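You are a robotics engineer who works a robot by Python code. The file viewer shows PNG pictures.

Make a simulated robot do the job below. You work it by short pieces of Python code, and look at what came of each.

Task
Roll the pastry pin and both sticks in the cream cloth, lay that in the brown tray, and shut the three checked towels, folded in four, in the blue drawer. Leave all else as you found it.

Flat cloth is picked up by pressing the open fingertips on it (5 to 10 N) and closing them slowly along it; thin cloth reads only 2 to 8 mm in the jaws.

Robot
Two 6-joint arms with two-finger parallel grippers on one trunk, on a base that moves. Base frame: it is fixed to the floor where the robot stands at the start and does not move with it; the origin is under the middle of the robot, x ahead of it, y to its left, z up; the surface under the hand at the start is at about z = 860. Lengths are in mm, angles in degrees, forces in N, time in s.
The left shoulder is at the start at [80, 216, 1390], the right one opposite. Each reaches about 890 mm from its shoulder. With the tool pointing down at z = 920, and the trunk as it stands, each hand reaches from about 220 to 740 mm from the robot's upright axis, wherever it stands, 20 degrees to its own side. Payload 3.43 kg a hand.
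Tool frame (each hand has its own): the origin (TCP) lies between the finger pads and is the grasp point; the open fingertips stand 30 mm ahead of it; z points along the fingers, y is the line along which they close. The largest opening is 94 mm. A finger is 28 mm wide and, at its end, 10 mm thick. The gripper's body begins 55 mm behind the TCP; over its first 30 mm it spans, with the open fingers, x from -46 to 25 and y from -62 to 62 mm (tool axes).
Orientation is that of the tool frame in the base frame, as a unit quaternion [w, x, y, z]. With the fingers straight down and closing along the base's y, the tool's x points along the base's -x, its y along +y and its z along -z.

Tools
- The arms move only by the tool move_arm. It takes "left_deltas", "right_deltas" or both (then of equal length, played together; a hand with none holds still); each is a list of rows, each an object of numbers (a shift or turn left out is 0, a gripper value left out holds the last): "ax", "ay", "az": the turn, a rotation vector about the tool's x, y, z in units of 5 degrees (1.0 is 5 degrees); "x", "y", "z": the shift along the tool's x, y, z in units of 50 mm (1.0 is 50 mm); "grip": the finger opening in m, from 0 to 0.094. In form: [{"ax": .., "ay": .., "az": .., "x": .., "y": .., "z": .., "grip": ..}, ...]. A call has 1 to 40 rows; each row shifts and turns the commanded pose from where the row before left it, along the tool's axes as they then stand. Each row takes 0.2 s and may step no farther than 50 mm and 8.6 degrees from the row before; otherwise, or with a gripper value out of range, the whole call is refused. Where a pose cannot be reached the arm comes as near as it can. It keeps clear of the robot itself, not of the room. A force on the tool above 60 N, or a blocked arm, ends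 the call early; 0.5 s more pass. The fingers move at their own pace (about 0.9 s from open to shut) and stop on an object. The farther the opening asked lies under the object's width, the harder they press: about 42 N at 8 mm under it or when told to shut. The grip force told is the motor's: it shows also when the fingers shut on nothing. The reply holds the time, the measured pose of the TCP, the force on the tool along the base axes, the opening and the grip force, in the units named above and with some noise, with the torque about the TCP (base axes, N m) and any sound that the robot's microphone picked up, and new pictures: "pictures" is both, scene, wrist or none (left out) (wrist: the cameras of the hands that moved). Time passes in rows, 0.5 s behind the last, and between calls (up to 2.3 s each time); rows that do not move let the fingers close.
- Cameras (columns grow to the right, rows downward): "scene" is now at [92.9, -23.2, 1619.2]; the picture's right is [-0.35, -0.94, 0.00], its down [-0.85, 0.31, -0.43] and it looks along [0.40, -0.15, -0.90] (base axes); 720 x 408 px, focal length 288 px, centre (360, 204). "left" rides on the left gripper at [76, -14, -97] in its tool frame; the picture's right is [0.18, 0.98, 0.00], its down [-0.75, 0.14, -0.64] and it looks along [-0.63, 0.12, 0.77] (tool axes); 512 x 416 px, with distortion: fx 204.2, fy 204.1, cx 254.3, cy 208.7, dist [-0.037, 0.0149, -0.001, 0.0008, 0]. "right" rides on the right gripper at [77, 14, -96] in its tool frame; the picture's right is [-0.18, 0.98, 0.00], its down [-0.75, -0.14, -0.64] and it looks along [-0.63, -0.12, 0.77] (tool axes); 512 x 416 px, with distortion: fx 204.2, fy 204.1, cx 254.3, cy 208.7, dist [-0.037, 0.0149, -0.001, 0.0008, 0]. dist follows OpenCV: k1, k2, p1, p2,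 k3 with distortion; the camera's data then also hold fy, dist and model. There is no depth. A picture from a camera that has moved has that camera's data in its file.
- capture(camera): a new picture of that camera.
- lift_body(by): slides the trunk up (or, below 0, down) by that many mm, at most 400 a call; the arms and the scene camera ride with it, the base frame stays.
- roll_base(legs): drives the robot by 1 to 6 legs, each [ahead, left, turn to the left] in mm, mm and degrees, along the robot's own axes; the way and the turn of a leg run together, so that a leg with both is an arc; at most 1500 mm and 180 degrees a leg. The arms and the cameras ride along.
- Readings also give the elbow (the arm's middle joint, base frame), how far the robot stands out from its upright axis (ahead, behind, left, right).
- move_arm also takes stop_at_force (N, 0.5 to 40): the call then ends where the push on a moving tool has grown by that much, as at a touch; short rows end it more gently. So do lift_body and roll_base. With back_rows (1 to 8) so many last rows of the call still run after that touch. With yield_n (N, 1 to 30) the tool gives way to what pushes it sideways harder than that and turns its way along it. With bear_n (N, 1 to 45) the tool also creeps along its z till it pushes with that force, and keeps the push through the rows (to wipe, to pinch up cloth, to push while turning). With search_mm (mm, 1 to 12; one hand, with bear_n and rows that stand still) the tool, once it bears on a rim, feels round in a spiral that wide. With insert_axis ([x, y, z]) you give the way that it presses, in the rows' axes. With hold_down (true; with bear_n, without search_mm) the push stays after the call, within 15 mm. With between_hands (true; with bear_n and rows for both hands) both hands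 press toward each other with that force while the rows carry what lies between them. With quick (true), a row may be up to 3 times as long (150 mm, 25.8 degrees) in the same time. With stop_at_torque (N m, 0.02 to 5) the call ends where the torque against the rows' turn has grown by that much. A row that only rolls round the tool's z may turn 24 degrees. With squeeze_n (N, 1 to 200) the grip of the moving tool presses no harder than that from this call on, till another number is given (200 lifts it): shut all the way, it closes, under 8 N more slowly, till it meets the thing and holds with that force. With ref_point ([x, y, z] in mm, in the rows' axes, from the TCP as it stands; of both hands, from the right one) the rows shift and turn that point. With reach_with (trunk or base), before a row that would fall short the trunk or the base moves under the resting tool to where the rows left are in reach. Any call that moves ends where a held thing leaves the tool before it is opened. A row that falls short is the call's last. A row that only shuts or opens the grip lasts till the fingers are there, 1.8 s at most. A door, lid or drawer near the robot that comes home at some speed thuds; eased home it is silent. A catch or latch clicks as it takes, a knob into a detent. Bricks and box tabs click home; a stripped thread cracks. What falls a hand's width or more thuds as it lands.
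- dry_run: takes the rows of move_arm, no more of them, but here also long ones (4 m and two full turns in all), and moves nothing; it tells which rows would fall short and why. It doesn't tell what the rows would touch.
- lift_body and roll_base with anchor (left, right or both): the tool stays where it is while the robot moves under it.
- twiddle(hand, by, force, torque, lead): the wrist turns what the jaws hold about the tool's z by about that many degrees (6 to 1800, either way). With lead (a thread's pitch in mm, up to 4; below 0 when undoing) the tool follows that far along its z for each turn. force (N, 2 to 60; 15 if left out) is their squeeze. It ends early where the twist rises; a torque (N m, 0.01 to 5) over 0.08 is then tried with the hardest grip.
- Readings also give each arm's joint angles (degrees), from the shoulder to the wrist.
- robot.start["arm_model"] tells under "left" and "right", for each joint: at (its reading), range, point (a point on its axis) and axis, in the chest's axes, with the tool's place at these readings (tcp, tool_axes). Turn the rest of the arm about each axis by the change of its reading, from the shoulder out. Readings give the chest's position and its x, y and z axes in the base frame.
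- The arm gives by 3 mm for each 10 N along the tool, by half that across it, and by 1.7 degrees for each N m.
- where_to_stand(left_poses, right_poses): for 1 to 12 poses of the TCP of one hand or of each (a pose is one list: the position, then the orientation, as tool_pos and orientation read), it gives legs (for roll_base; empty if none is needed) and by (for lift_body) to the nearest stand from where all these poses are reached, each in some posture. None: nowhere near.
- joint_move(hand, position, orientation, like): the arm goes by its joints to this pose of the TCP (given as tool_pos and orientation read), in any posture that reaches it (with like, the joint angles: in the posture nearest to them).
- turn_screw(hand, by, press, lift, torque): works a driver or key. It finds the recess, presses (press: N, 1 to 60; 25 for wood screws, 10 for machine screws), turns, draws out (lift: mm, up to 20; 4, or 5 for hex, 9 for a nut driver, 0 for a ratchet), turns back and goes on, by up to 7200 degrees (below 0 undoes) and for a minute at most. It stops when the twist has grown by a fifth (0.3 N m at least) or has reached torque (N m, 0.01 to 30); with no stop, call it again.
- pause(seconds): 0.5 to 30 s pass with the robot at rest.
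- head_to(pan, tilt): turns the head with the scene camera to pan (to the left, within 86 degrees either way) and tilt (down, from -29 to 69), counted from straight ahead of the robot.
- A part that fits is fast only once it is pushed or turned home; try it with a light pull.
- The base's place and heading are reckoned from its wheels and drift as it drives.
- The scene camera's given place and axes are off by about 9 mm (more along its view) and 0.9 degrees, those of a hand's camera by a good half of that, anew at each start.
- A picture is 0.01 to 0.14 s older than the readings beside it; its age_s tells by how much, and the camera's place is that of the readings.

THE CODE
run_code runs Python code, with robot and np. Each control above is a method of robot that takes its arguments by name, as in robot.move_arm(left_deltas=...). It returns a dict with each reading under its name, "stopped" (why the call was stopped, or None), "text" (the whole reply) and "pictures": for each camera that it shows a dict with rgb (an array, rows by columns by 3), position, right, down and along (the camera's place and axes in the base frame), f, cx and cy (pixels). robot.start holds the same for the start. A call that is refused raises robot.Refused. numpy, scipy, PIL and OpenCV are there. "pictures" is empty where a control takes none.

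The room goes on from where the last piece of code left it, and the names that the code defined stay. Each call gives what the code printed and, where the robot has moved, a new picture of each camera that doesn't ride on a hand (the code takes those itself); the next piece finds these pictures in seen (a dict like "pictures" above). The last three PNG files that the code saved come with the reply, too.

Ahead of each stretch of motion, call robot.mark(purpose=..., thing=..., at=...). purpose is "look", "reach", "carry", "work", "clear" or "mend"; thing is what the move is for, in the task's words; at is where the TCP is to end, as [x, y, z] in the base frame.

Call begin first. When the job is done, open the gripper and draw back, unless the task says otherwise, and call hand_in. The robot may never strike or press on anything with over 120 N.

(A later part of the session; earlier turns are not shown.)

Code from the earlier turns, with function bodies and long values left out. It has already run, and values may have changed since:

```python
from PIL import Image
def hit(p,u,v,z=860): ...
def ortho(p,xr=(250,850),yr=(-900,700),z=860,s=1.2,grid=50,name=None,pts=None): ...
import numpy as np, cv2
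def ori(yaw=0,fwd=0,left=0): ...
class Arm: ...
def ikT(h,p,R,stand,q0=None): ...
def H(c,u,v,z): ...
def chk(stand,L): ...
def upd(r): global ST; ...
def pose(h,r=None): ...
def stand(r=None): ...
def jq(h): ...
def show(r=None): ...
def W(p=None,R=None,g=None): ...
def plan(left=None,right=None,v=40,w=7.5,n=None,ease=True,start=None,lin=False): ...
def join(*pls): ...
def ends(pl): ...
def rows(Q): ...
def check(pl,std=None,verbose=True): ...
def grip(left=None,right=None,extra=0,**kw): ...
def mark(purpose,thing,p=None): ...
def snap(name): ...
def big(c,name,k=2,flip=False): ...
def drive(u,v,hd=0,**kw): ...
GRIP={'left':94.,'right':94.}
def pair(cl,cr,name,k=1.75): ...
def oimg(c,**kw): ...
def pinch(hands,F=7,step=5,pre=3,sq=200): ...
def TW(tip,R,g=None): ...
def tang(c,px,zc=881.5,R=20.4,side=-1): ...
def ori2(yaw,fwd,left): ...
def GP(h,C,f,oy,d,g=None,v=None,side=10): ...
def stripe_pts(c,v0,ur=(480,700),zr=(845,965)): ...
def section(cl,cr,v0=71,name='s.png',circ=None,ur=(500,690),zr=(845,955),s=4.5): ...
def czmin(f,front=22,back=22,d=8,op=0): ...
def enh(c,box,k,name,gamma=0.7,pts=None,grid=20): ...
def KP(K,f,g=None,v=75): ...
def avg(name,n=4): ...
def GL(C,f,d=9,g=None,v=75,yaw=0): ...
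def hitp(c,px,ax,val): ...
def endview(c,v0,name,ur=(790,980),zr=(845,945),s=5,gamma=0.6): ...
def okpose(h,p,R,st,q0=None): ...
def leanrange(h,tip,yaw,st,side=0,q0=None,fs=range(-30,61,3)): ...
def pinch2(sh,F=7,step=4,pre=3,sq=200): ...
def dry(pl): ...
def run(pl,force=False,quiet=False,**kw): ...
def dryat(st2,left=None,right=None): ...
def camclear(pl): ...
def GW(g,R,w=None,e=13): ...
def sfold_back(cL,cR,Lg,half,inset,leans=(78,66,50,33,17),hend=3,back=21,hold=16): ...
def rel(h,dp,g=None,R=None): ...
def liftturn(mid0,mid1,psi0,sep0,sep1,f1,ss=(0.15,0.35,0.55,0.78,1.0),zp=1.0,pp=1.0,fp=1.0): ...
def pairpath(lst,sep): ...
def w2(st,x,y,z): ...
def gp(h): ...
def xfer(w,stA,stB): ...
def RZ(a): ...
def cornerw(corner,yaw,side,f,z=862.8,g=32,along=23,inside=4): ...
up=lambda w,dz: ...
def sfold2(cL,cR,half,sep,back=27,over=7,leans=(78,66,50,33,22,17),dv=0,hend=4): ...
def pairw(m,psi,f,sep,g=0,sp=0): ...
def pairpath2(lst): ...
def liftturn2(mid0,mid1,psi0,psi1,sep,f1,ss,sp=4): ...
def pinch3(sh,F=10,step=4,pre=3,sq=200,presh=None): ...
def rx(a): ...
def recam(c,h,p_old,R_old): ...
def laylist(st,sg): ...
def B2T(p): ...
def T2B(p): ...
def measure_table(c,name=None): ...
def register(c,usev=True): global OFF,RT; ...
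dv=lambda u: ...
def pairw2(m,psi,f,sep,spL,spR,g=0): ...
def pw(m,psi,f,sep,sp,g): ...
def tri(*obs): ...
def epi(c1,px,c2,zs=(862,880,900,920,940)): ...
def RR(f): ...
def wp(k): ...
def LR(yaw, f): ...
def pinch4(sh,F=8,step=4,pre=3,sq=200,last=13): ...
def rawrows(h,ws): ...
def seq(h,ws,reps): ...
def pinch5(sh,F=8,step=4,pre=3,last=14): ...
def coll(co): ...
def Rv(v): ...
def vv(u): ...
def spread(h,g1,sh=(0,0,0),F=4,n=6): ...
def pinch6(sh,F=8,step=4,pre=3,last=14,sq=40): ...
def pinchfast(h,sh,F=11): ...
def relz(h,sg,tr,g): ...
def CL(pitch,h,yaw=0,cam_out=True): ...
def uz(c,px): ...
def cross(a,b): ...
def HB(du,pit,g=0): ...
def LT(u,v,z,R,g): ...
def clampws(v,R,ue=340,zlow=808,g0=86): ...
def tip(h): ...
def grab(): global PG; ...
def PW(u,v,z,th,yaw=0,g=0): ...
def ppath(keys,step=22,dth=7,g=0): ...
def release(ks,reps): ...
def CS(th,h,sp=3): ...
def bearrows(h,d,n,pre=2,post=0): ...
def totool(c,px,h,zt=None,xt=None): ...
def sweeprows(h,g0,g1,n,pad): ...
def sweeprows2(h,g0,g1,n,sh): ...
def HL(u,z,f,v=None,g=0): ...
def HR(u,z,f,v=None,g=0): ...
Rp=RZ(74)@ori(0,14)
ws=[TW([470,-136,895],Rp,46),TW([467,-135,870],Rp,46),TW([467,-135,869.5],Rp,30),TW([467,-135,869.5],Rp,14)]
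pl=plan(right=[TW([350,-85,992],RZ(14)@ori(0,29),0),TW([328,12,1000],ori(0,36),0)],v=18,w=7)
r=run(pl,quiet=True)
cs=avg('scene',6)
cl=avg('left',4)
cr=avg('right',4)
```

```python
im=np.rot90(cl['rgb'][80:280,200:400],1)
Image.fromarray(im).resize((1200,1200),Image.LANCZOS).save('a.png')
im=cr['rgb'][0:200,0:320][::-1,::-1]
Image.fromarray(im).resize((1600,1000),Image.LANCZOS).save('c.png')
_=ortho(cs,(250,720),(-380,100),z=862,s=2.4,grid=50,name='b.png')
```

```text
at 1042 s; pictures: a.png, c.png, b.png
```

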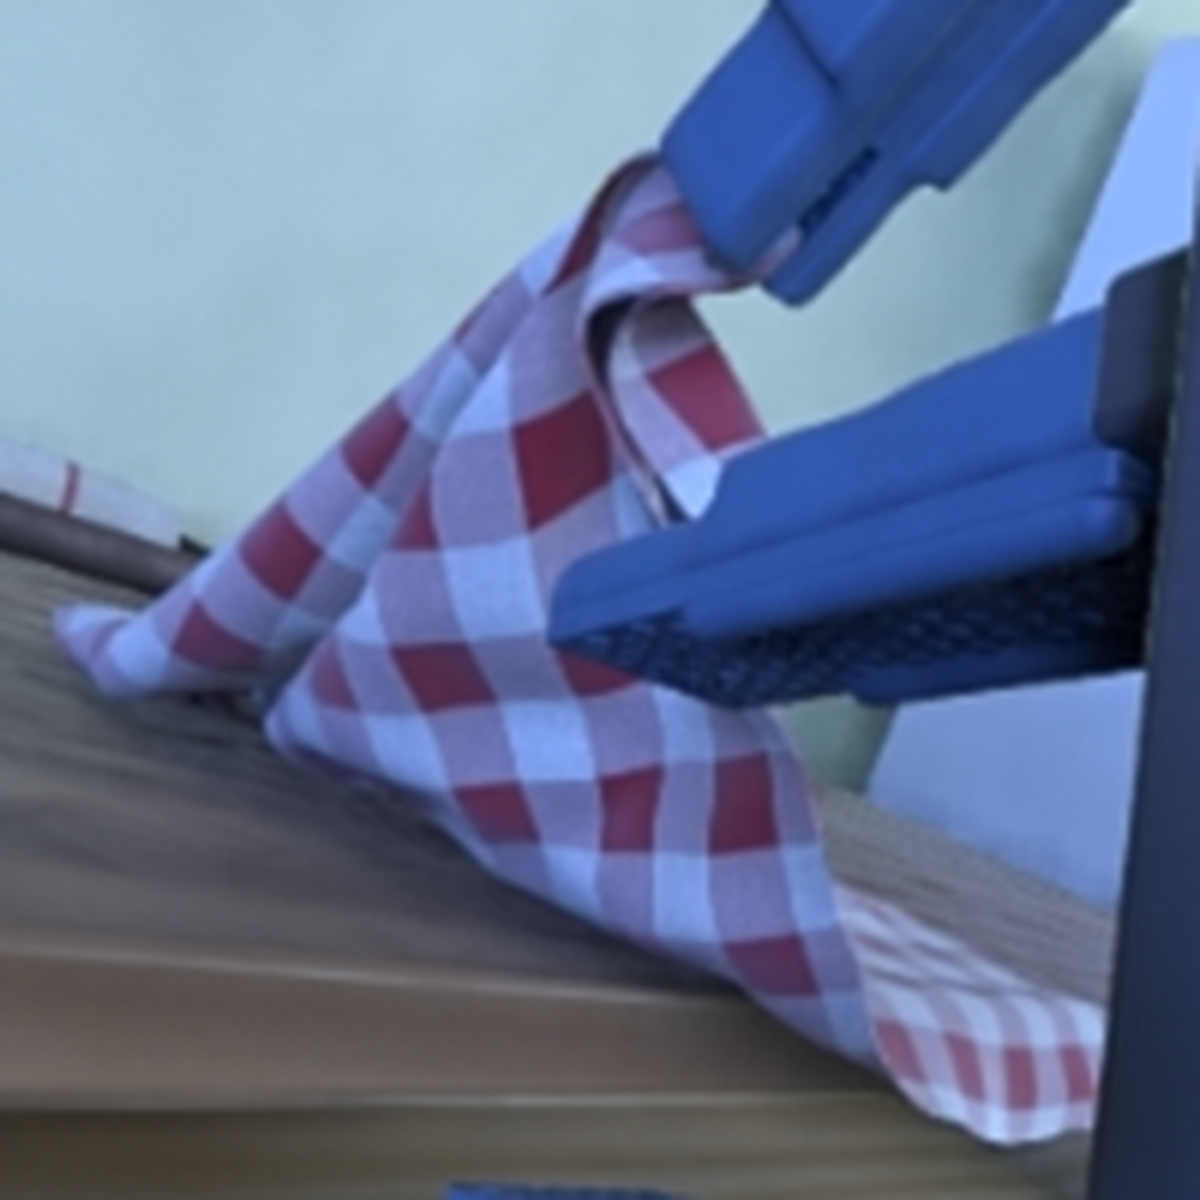

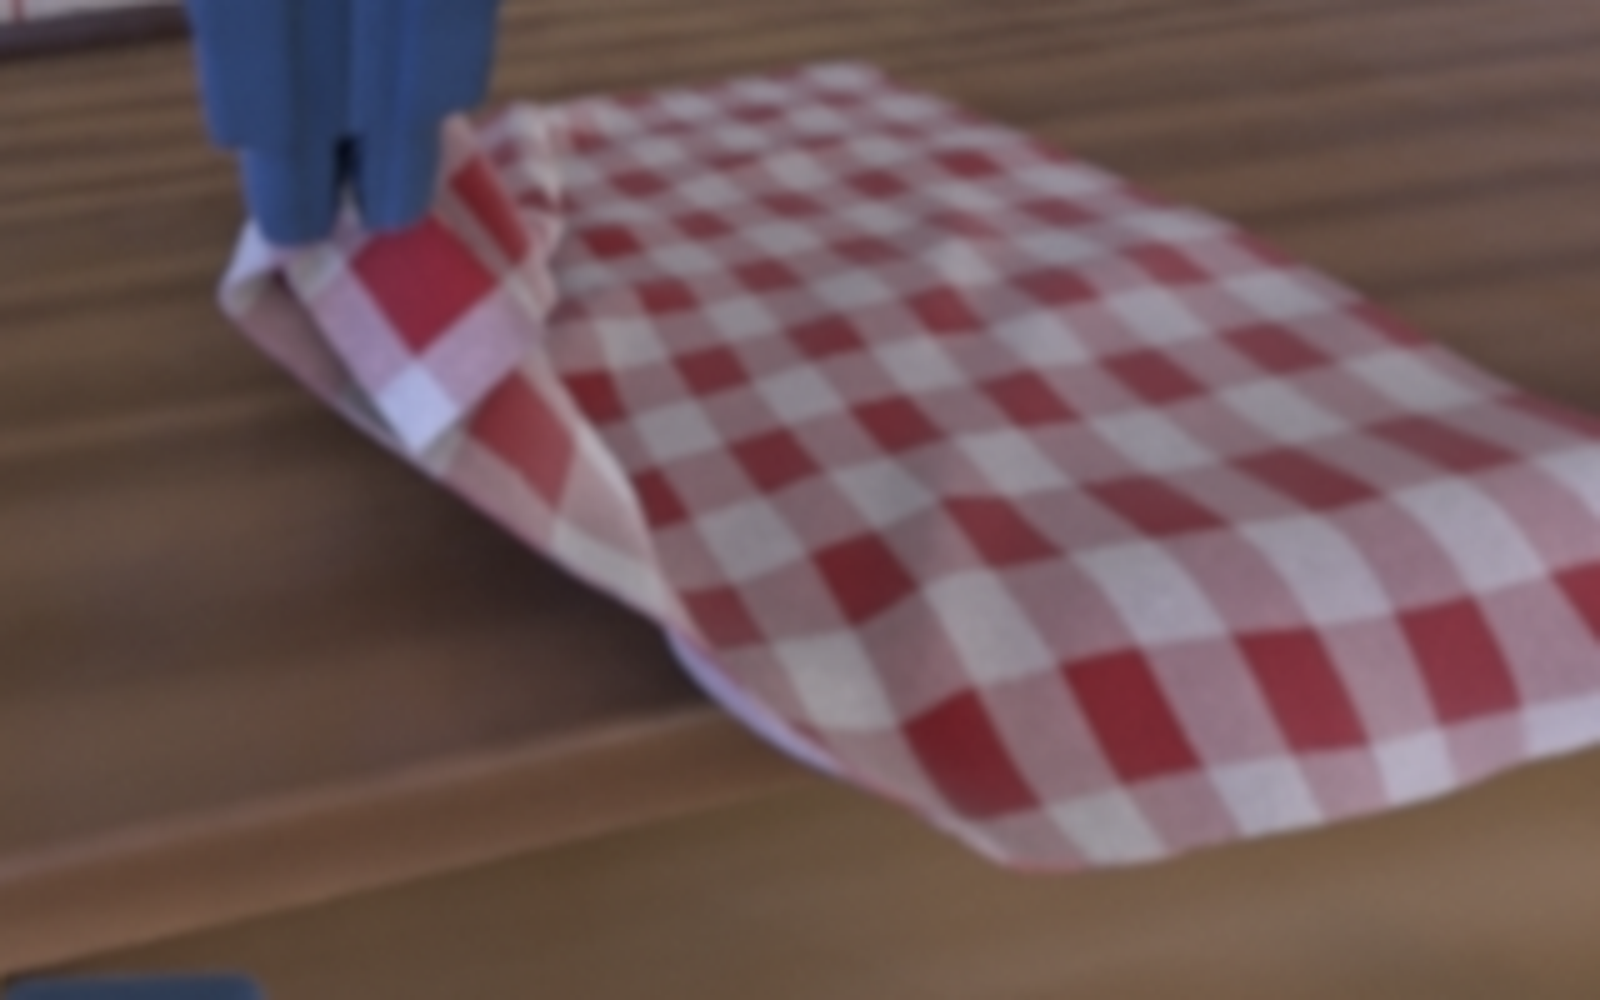

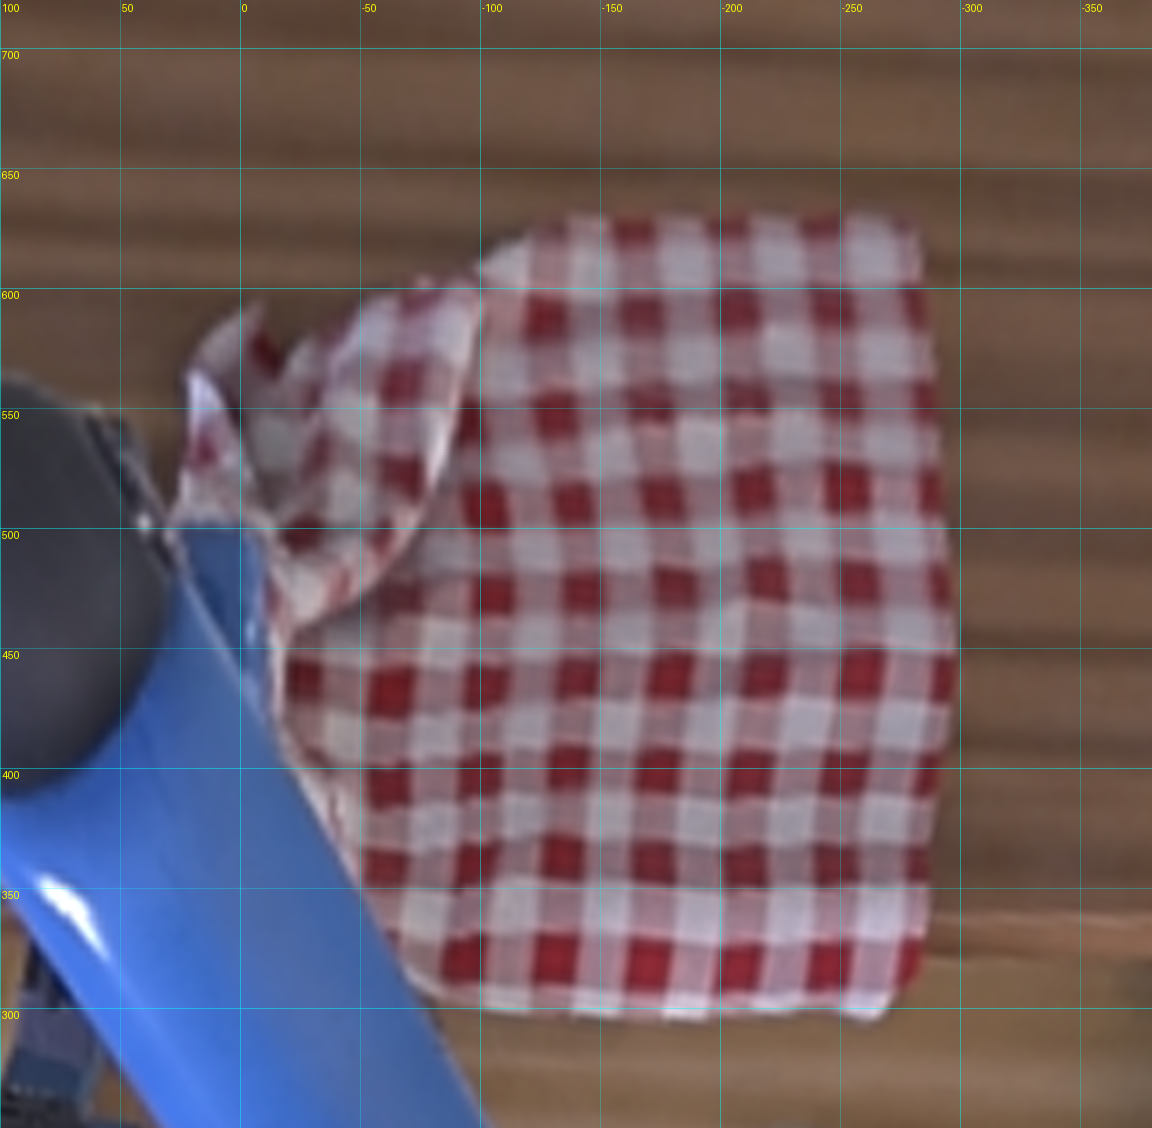

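```python
mark('work','red checked towel',[308,-184,965])
RLc=CL(14,'left',-5)
pl=plan(right=[TW([322,-8,965],ori(0,28),0),TW([315,-95,946],ori(0,20),0),TW([313,-184,937],ori(0,16),0)],
        left=[W([236,35,900],CL(18,'left',-9),64),W([250,-40,876],RLc,78)],v=17,w=7)
print({h:len(q) for h,q in pl.items()})
for a,b in zip(pl['left'],pl['right']): print(a[0].round(0),b[0].round(0))
d=dry(pl)
```

```text
{'left': 16, 'right': 16}
[230.  55. 909.] [ 311.   12. 1023.]
[231.  52. 908.] [ 310.    9. 1016.]
[233.  47. 905.] [ 309.    2. 1003.]
[235.  40. 902.] [308.  -7. 992.]
[236.  33. 899.] [307. -19. 987.]
[238.  26. 897.] [306. -34. 983.]
[240.  19. 894.] [306. -50. 980.]
[241.  12. 892.] [305. -67. 978.]
[242.   5. 889.] [305. -84. 976.]
[244.  -2. 887.] [ 305. -100.  974.]
[245.  -9. 885.] [ 305. -116.  972.]
[246. -16. 882.] [ 305. -132.  970.]
[248. -23. 880.] [ 305. -147.  968.]
[249. -30. 878.] [ 305. -163.  967.]
[250. -37. 877.] [ 305. -177.  966.]
[250. -40. 876.] [ 305. -184.  966.]
DRY: every row is in reach
at 1042 s; pictures: scene
```

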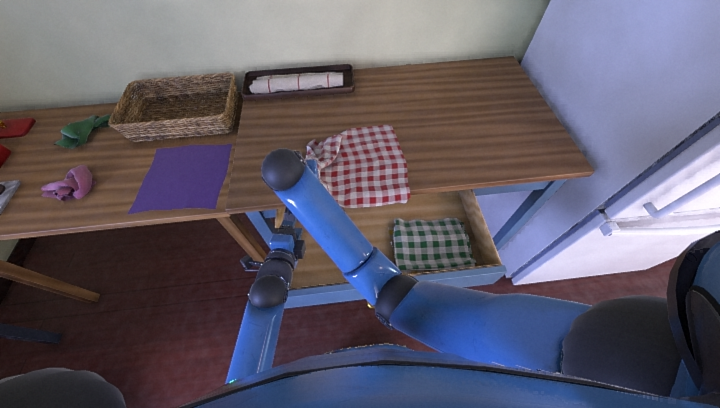

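```python
r=run(pl,quiet=True); show()
cs=avg('scene',6); cl=avg('left',4); cr=avg('right',4)
pair(cl,cr,'c.png')
Image.fromarray(np.ascontiguousarray(cr['rgb'][0:240,40:470][::-1,::-1])).resize((430*4,240*4),Image.LANCZOS).save('a.png')
_=ortho(cs,(250,720),(-380,100),z=862,s=2.4,grid=50,name='b.png')
```

```text
left p [250.2 -39.7 875.5] z [ 0.97 -0.08 -0.25] y [ 0.24 -0.02  0.97] w 76.3 gf 0.0 F [ 2.9  2.9 -1.1] q [-36 -13 100 -68 -32 -17]
right p [ 304.1 -184.9  966.6] z [ 0.28 -0.   -0.96] y [ 0.  1. -0.] w 2.4 gf 41.7 F [ 2.3  2.9 -2.3] q [ -15   18  107   -5 -110   13]
stand [-246.3  -82.3   -0.1 1341.8] t 1045.7 stopped None ["left joints allow a turn about the tool's z of: [150.0, -190.0]", "right joints allow a turn about the tool's z of: [150.0, -180.0]"]
at 1046 s; pictures: scene, c.png, a.png, b.png
```

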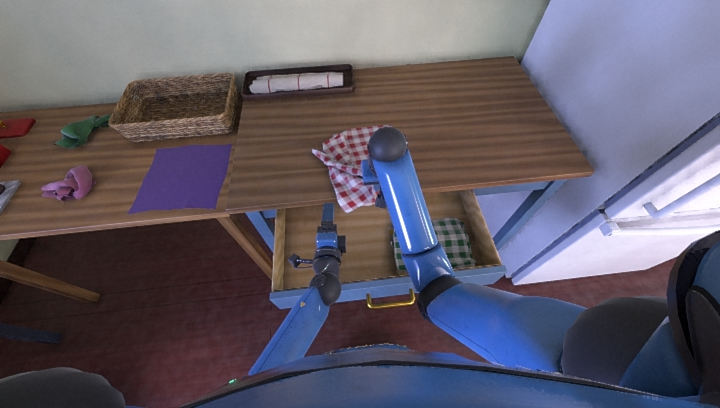

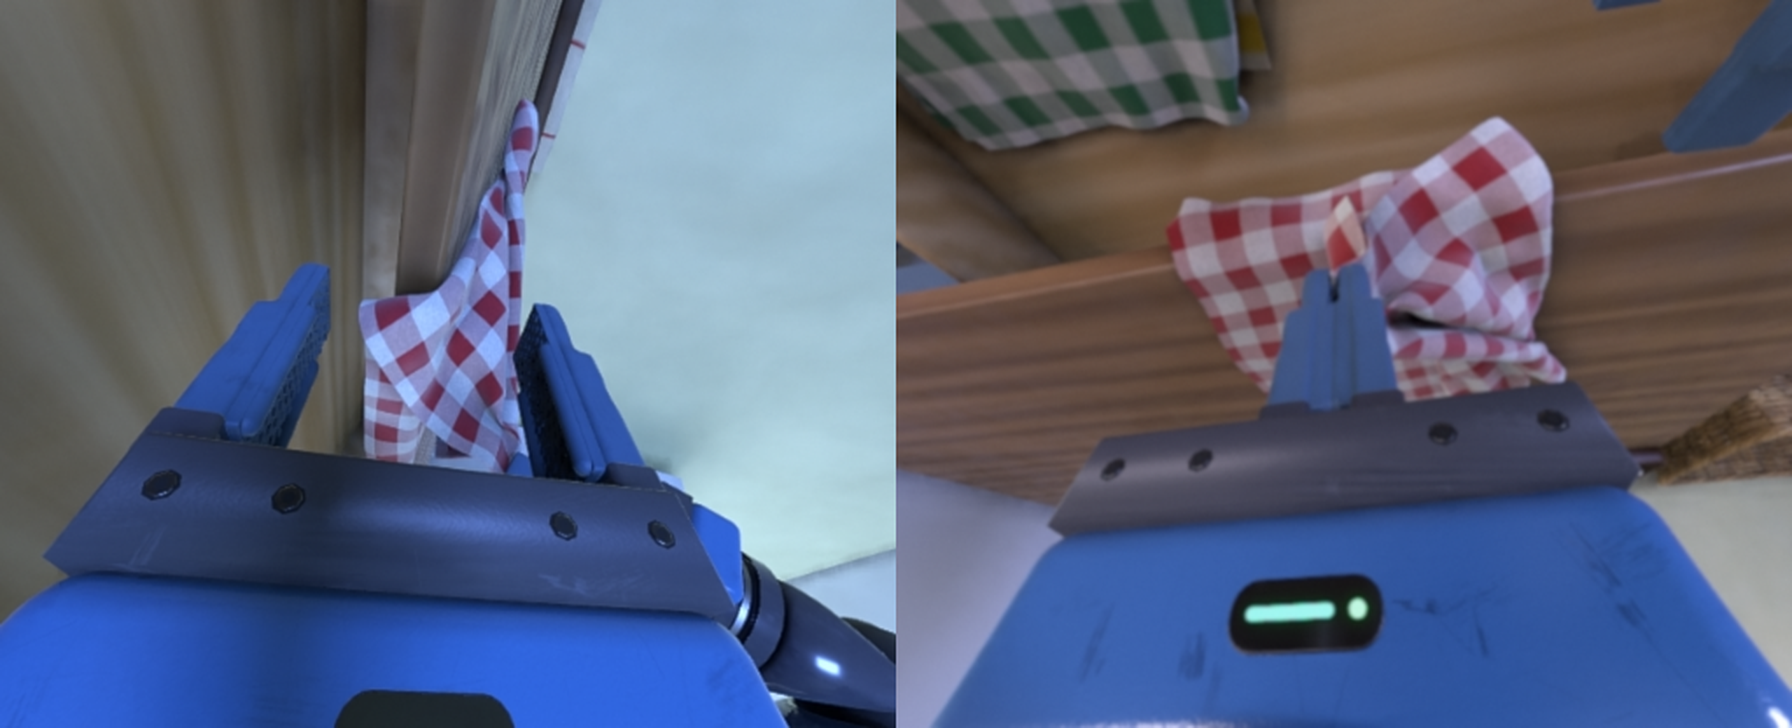

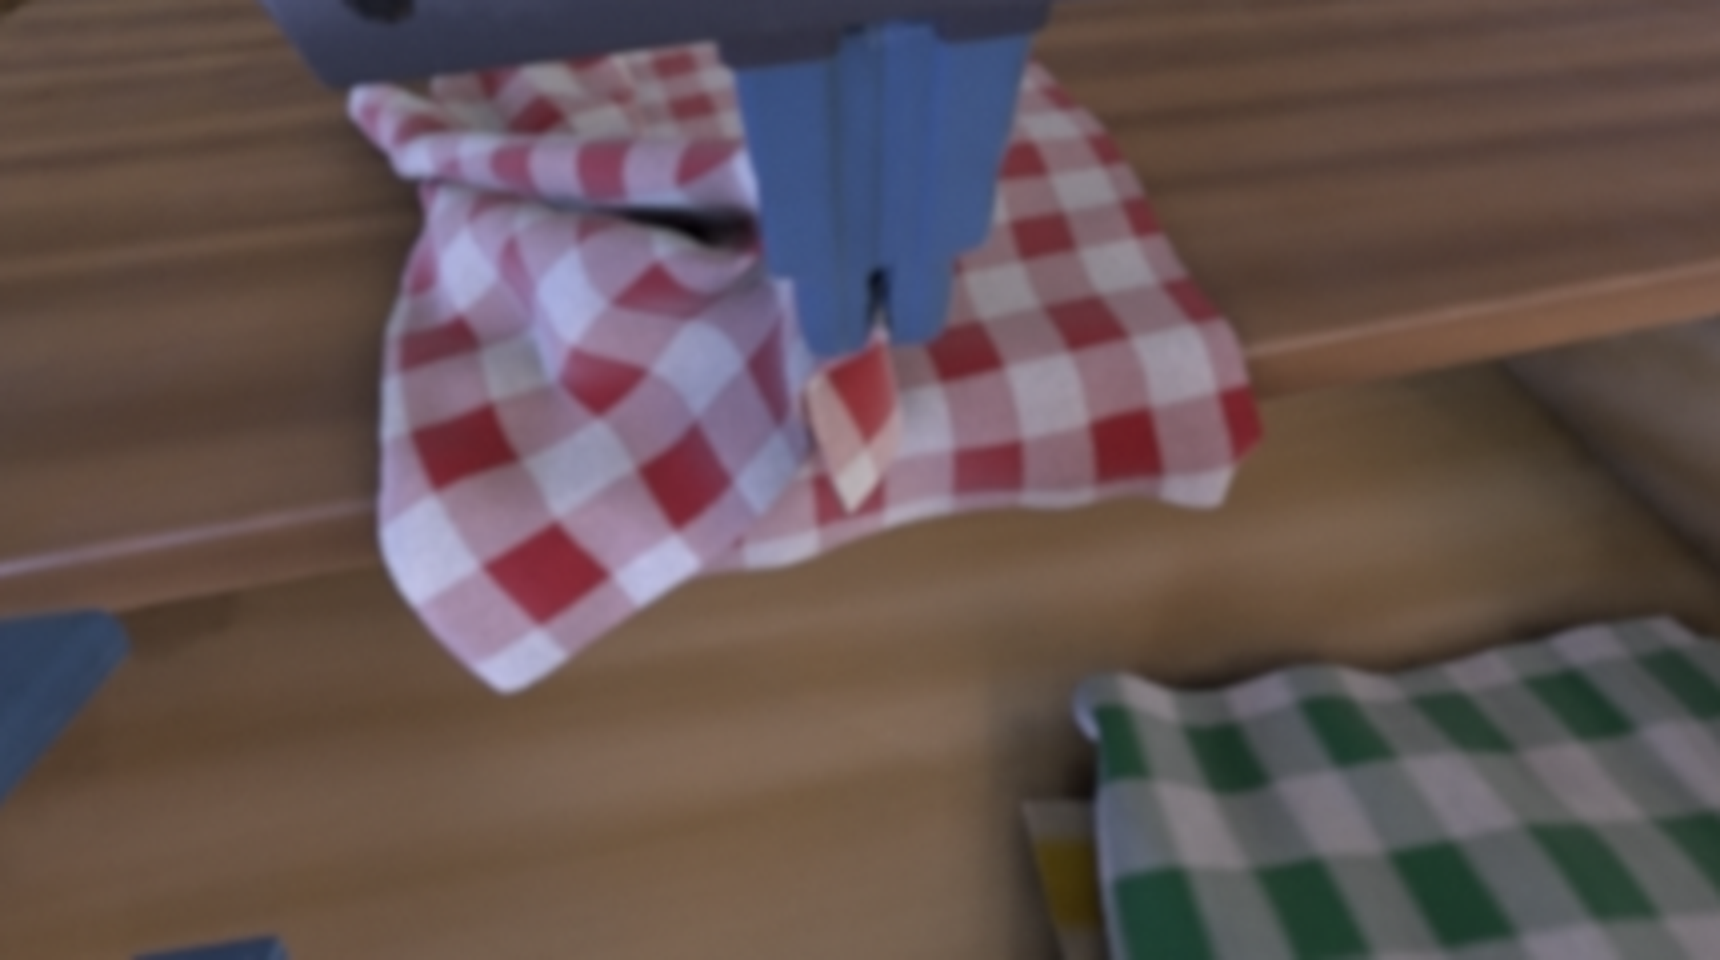

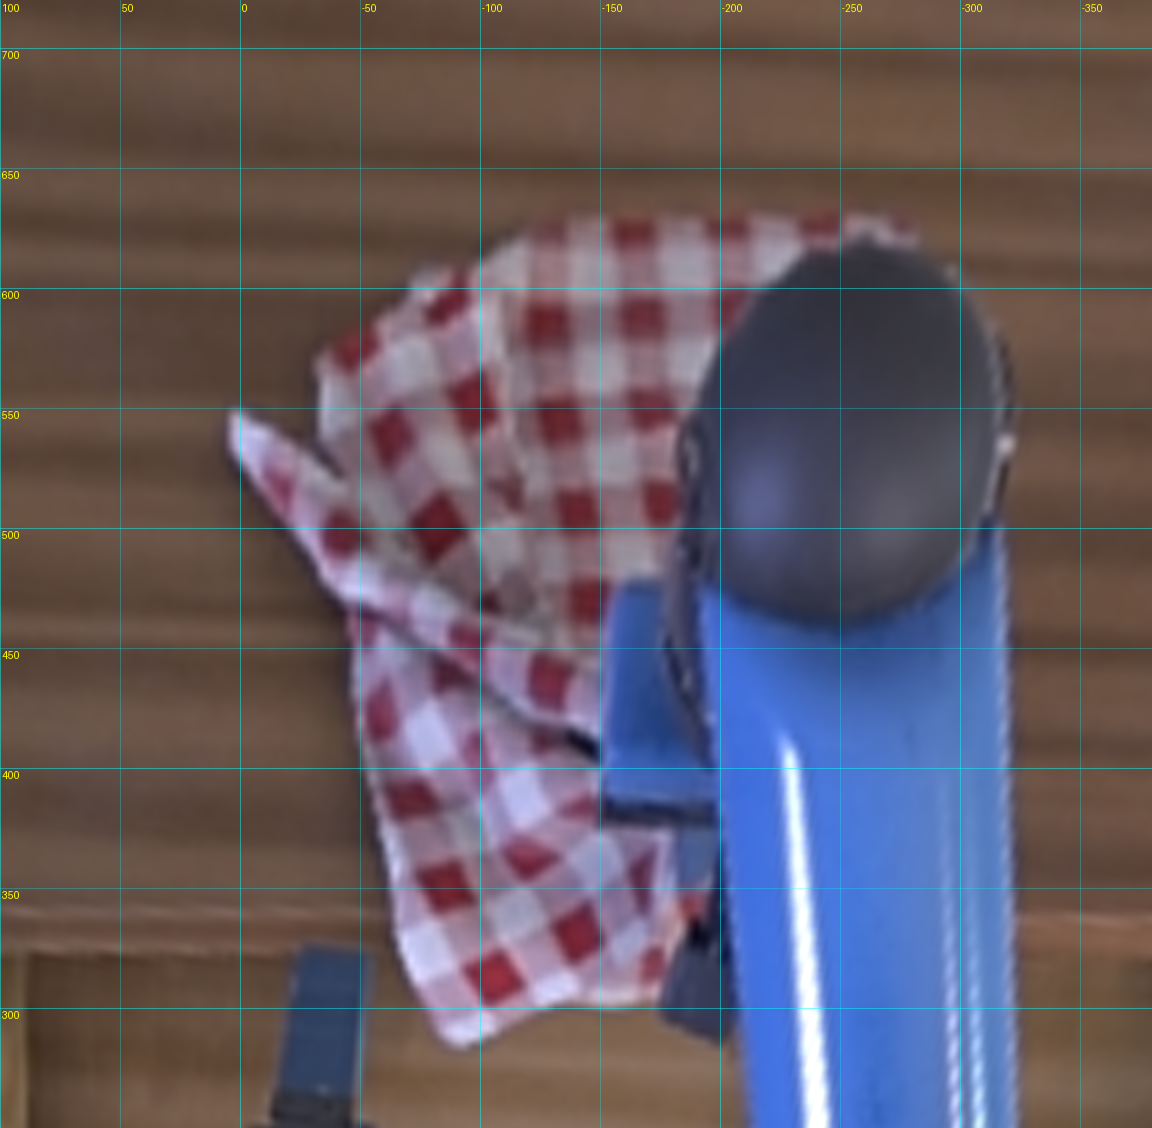

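```python
_=enh(cl,(190,140,320,280),9,'a.png',0.7,grid=10)
_=enh(cr,(140,50,390,200),6,'b.png',0.8,grid=10)
```

```text
at 1046 s; pictures: a.png, b.png
```

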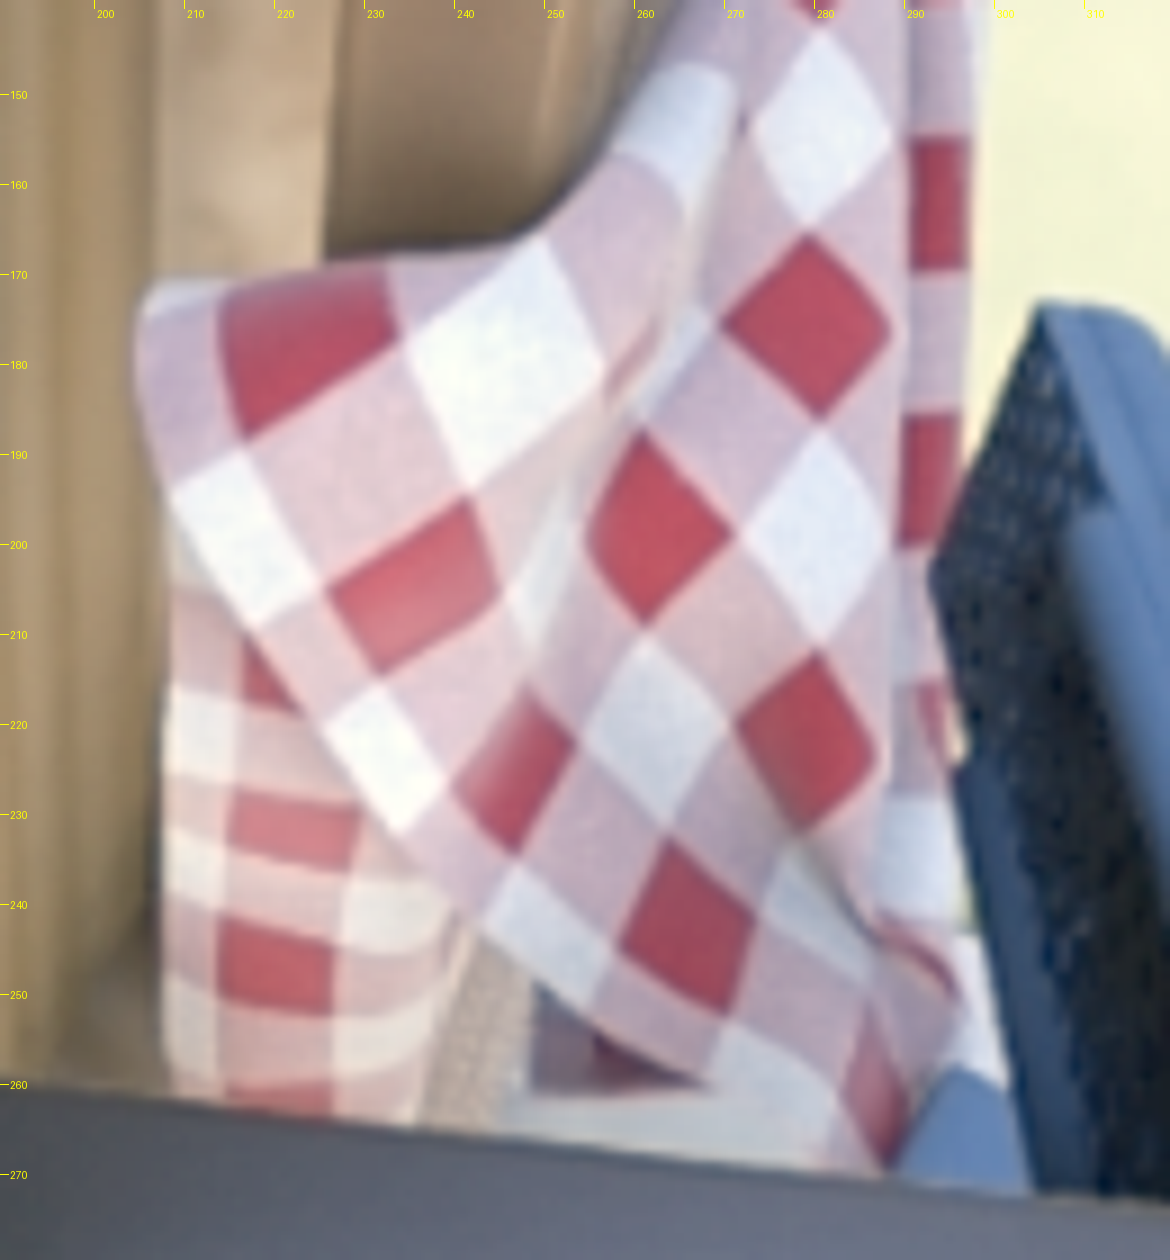

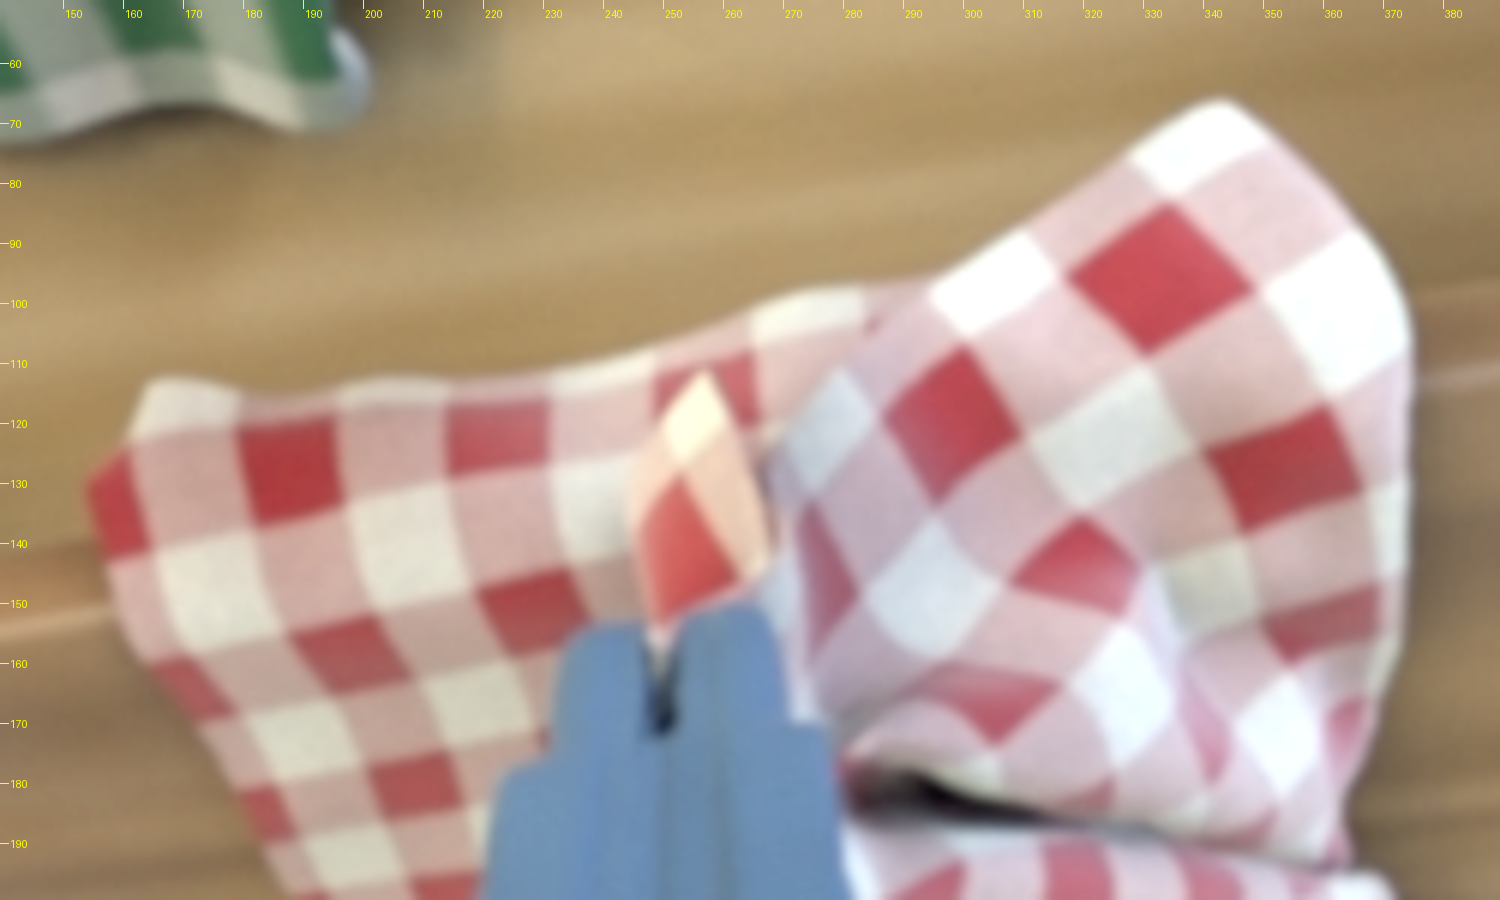

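```python
for nm,a,b in [('P1',(208.5,194),(345,66)),('P2',(218,210),(328,76)),('P3',(225.5,220.5),(310,88)),('P4',(234,232),(294.5,98)),('R1a',(226,205),(334.5,83.5)),('R1in',(242,194),(349,98)),('R2',(239.5,226),(300,107)),('B',(248.5,260.5),(257,111.5))]:
    print(nm,tri((cl,a),(cr,b)))
# L1 hem
for px in [(164,113),(196,113),(231,111),(264,101),(283,98)]:
    print(px,[hit(cr,*px,z).round(0).tolist() for z in (835,845)])
for px in [(205,175),(208,205),(207.5,220),(207,235),(208,258),(214,171),(232,168)]:
    print(px,[hitp(cl,px,1,v).round(0).tolist() for v in (-65,-80,-130,-200)])
```

```text
P1 (array([304.9, -91.5, 830.1]), [0.2, 0.2])
P2 (array([ 305.6, -109.7,  840.5]), [0.1, 0.1])
P3 (array([ 309.8, -127.2,  848. ]), [0.4, 0.4])
P4 (array([ 310.5, -143.2,  859. ]), [0.6, 0.6])
R1a (array([ 310.6, -104.7,  846.7]), [0.3, 0.3])
R1in (array([320.4, -93.2, 858.9]), [0.7, 0.7])
R2 (array([ 317.9, -138.8,  862.7]), [0.6, 0.6])
B (array([ 301.9, -177.5,  884.1]), [0.9, 0.9])
(164, 113) [[311.0, -277.0, 835.0], [306.0, -272.0, 845.0]]
(196, 113) [[318.0, -244.0, 835.0], [313.0, -241.0, 845.0]]
(231, 111) [[324.0, -207.0, 835.0], [318.0, -205.0, 845.0]]
(264, 101) [[320.0, -171.0, 835.0], [315.0, -171.0, 845.0]]
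(283, 98) [[321.0, -152.0, 835.0], [316.0, -153.0, 845.0]]
(205, 175) [[299.0, -65.0, 830.0], [317.0, -80.0, 821.0], [378.0, -130.0, 793.0], [464.0, -200.0, 753.0]]
(208, 205) [[267.0, -65.0, 847.0], [281.0, -80.0, 841.0], [327.0, -130.0, 820.0], [392.0, -200.0, 792.0]]
(207.5, 220) [[253.0, -65.0, 852.0], [265.0, -80.0, 847.0], [305.0, -130.0, 829.0], [361.0, -200.0, 805.0]]
(207, 235) [[242.0, -65.0, 857.0], [252.0, -80.0, 853.0], [287.0, -130.0, 837.0], [335.0, -200.0, 816.0]]
(208, 258) [[227.0, -65.0, 865.0], [235.0, -80.0, 861.0], [262.0, -130.0, 849.0], [301.0, -200.0, 832.0]]
(214, 171) [[308.0, -65.0, 834.0], [327.0, -80.0, 826.0], [392.0, -130.0, 800.0], [484.0, -200.0, 763.0]]
(232, 168) [[320.0, -65.0, 846.0], [341.0, -80.0, 840.0], [412.0, -130.0, 820.0], [511.0, -200.0, 791.0]]
at 1046 s; pictures: none, as the robot has not moved
```

```python
mark('reach','red checked towel',[308,-95,878])
R_=RLc; v_=-98
ws=[LT(284,-88,812,R_,82),LT(338,v_,810,R_,84),LT(335,v_,836,R_,62),LT(335,v_,857,R_,34),LT(336,v_,866,R_,10),TW([337,v_,871],R_,0)]
pl={'left':seq('left',ws,[3,3,3,2,2,2])}
r=run(pl,quiet=True); show()
cs=avg('scene',6); cl=avg('left',4); cr=avg('right',4)
pair(cl,cr,'c.png')
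Image.fromarray(np.ascontiguousarray(cr['rgb'][0:240,40:470][::-1,::-1])).resize((430*4,240*4),Image.LANCZOS).save('a.png')
_=enh(cl,(170,100,330,280),7,'b.png',0.7,grid=10)
```

```text
left p [308.2 -96.1 878.3] z [ 0.97 -0.08 -0.24] y [ 0.24 -0.02  0.97] w 7.0 gf 16.4 F [ 1.2 -0.7 -1.7] q [-38  -1  88 -69 -34 -16]
right p [ 304.1 -184.7  966.4] z [ 0.28 -0.   -0.96] y [ 0.  1. -0.] w 2.4 gf 42.2 F [ 1.9  2.2 -2.7] q [ -16   18  107   -5 -110   13]
stand [-246.2  -82.1   -0.1 1341.8] t 1054.3 stopped None ["left joints allow a turn about the tool's z of: [150.0, -190.0]"]
at 1054 s; pictures: scene, c.png, a.png, b.png
```

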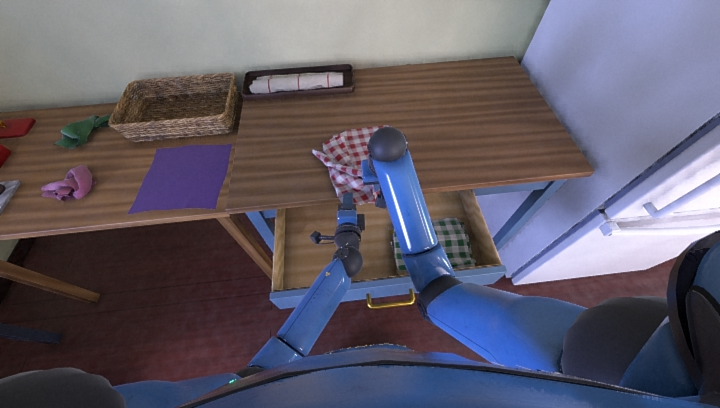

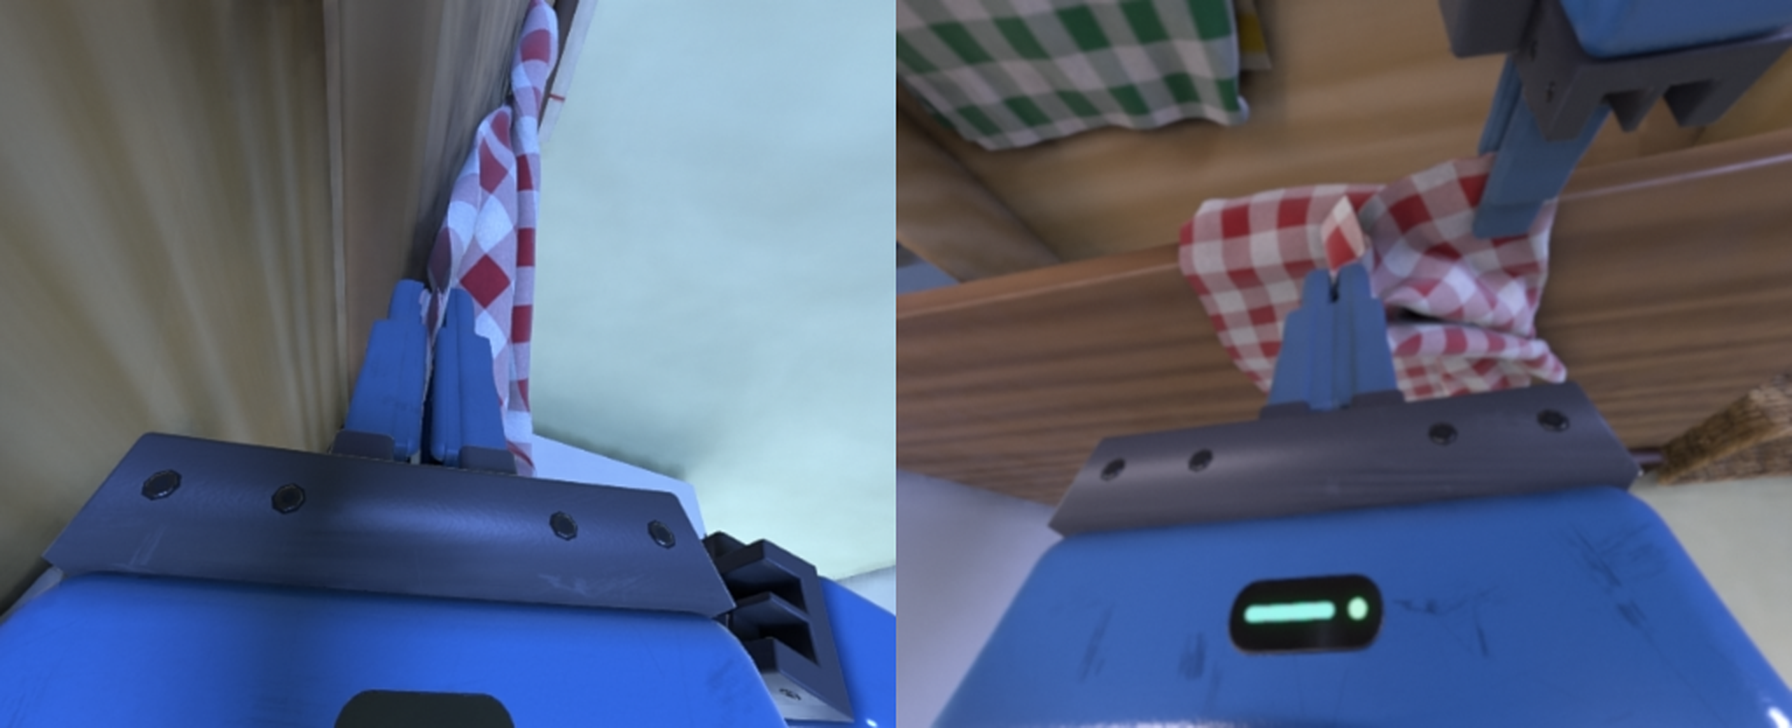

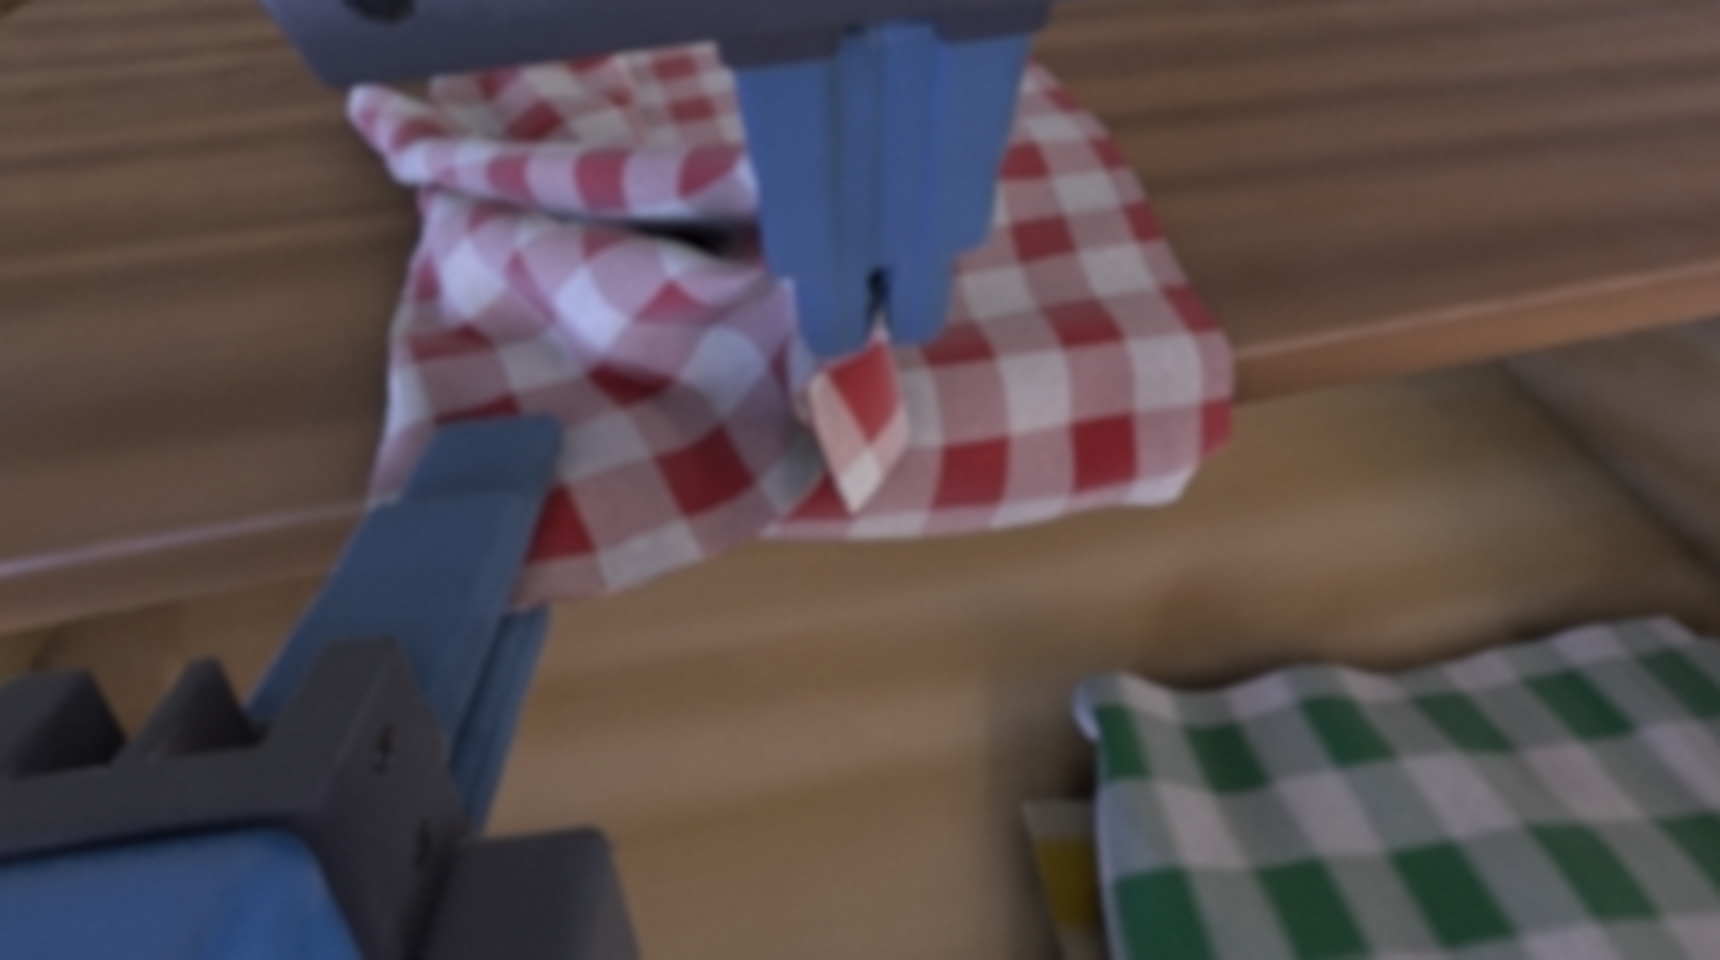

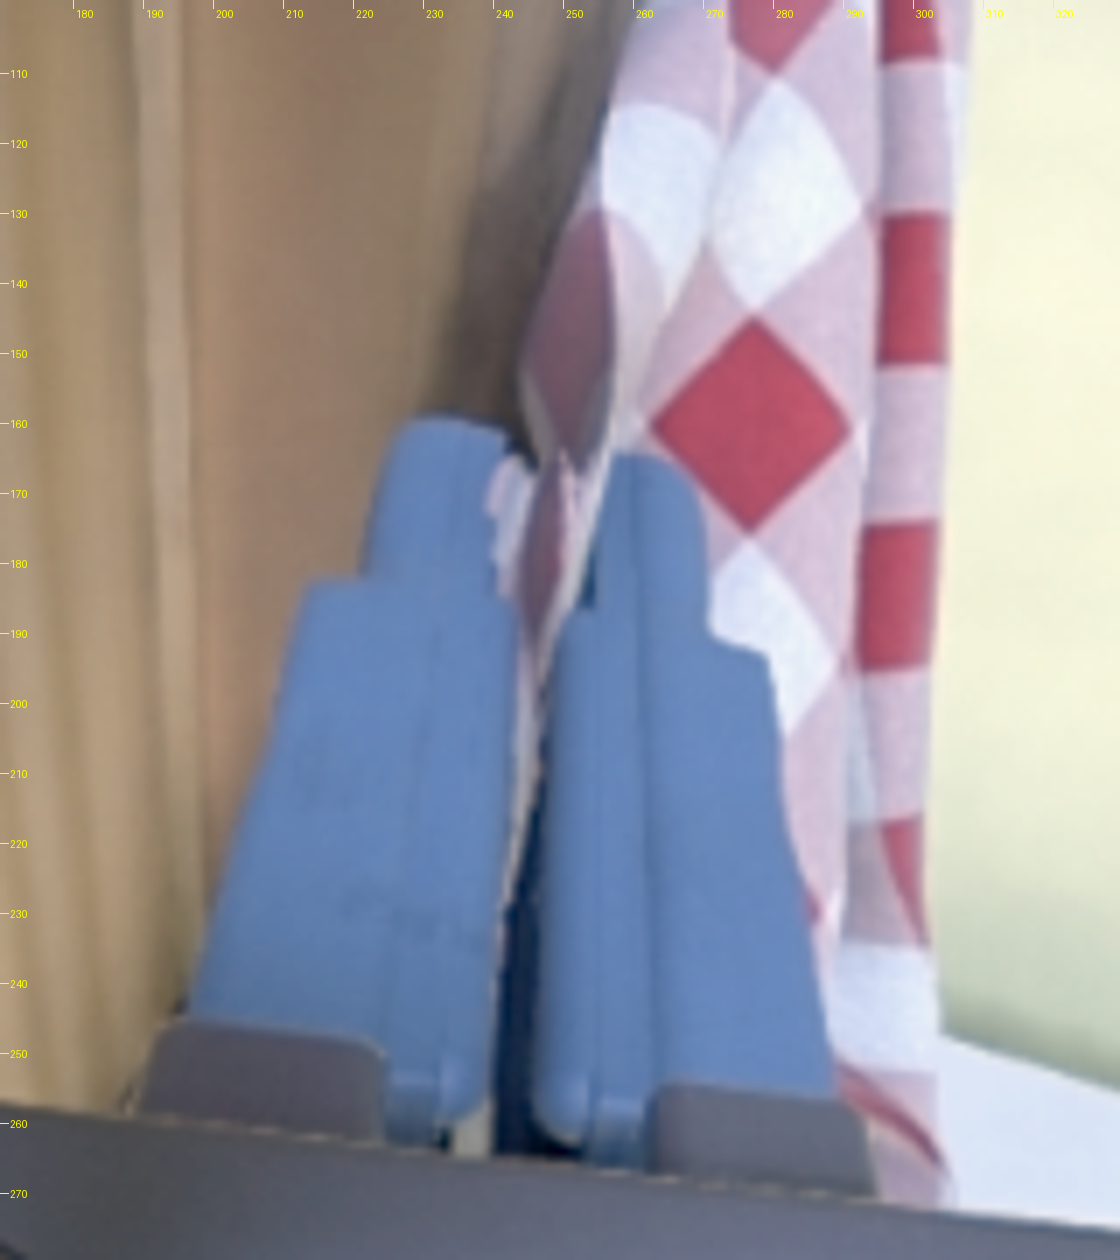

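```python
c_=robot.capture(camera='left'); print(c_['text'][:900])
_=enh(cr,(140,50,390,200),6,'b.png',0.8,grid=10)
_=ortho(cr,(270,420),(-320,-40),z=858,s=5,grid=10,name='a.png')
```

```text
taken
at 1054 s; pictures: b.png, a.png
```

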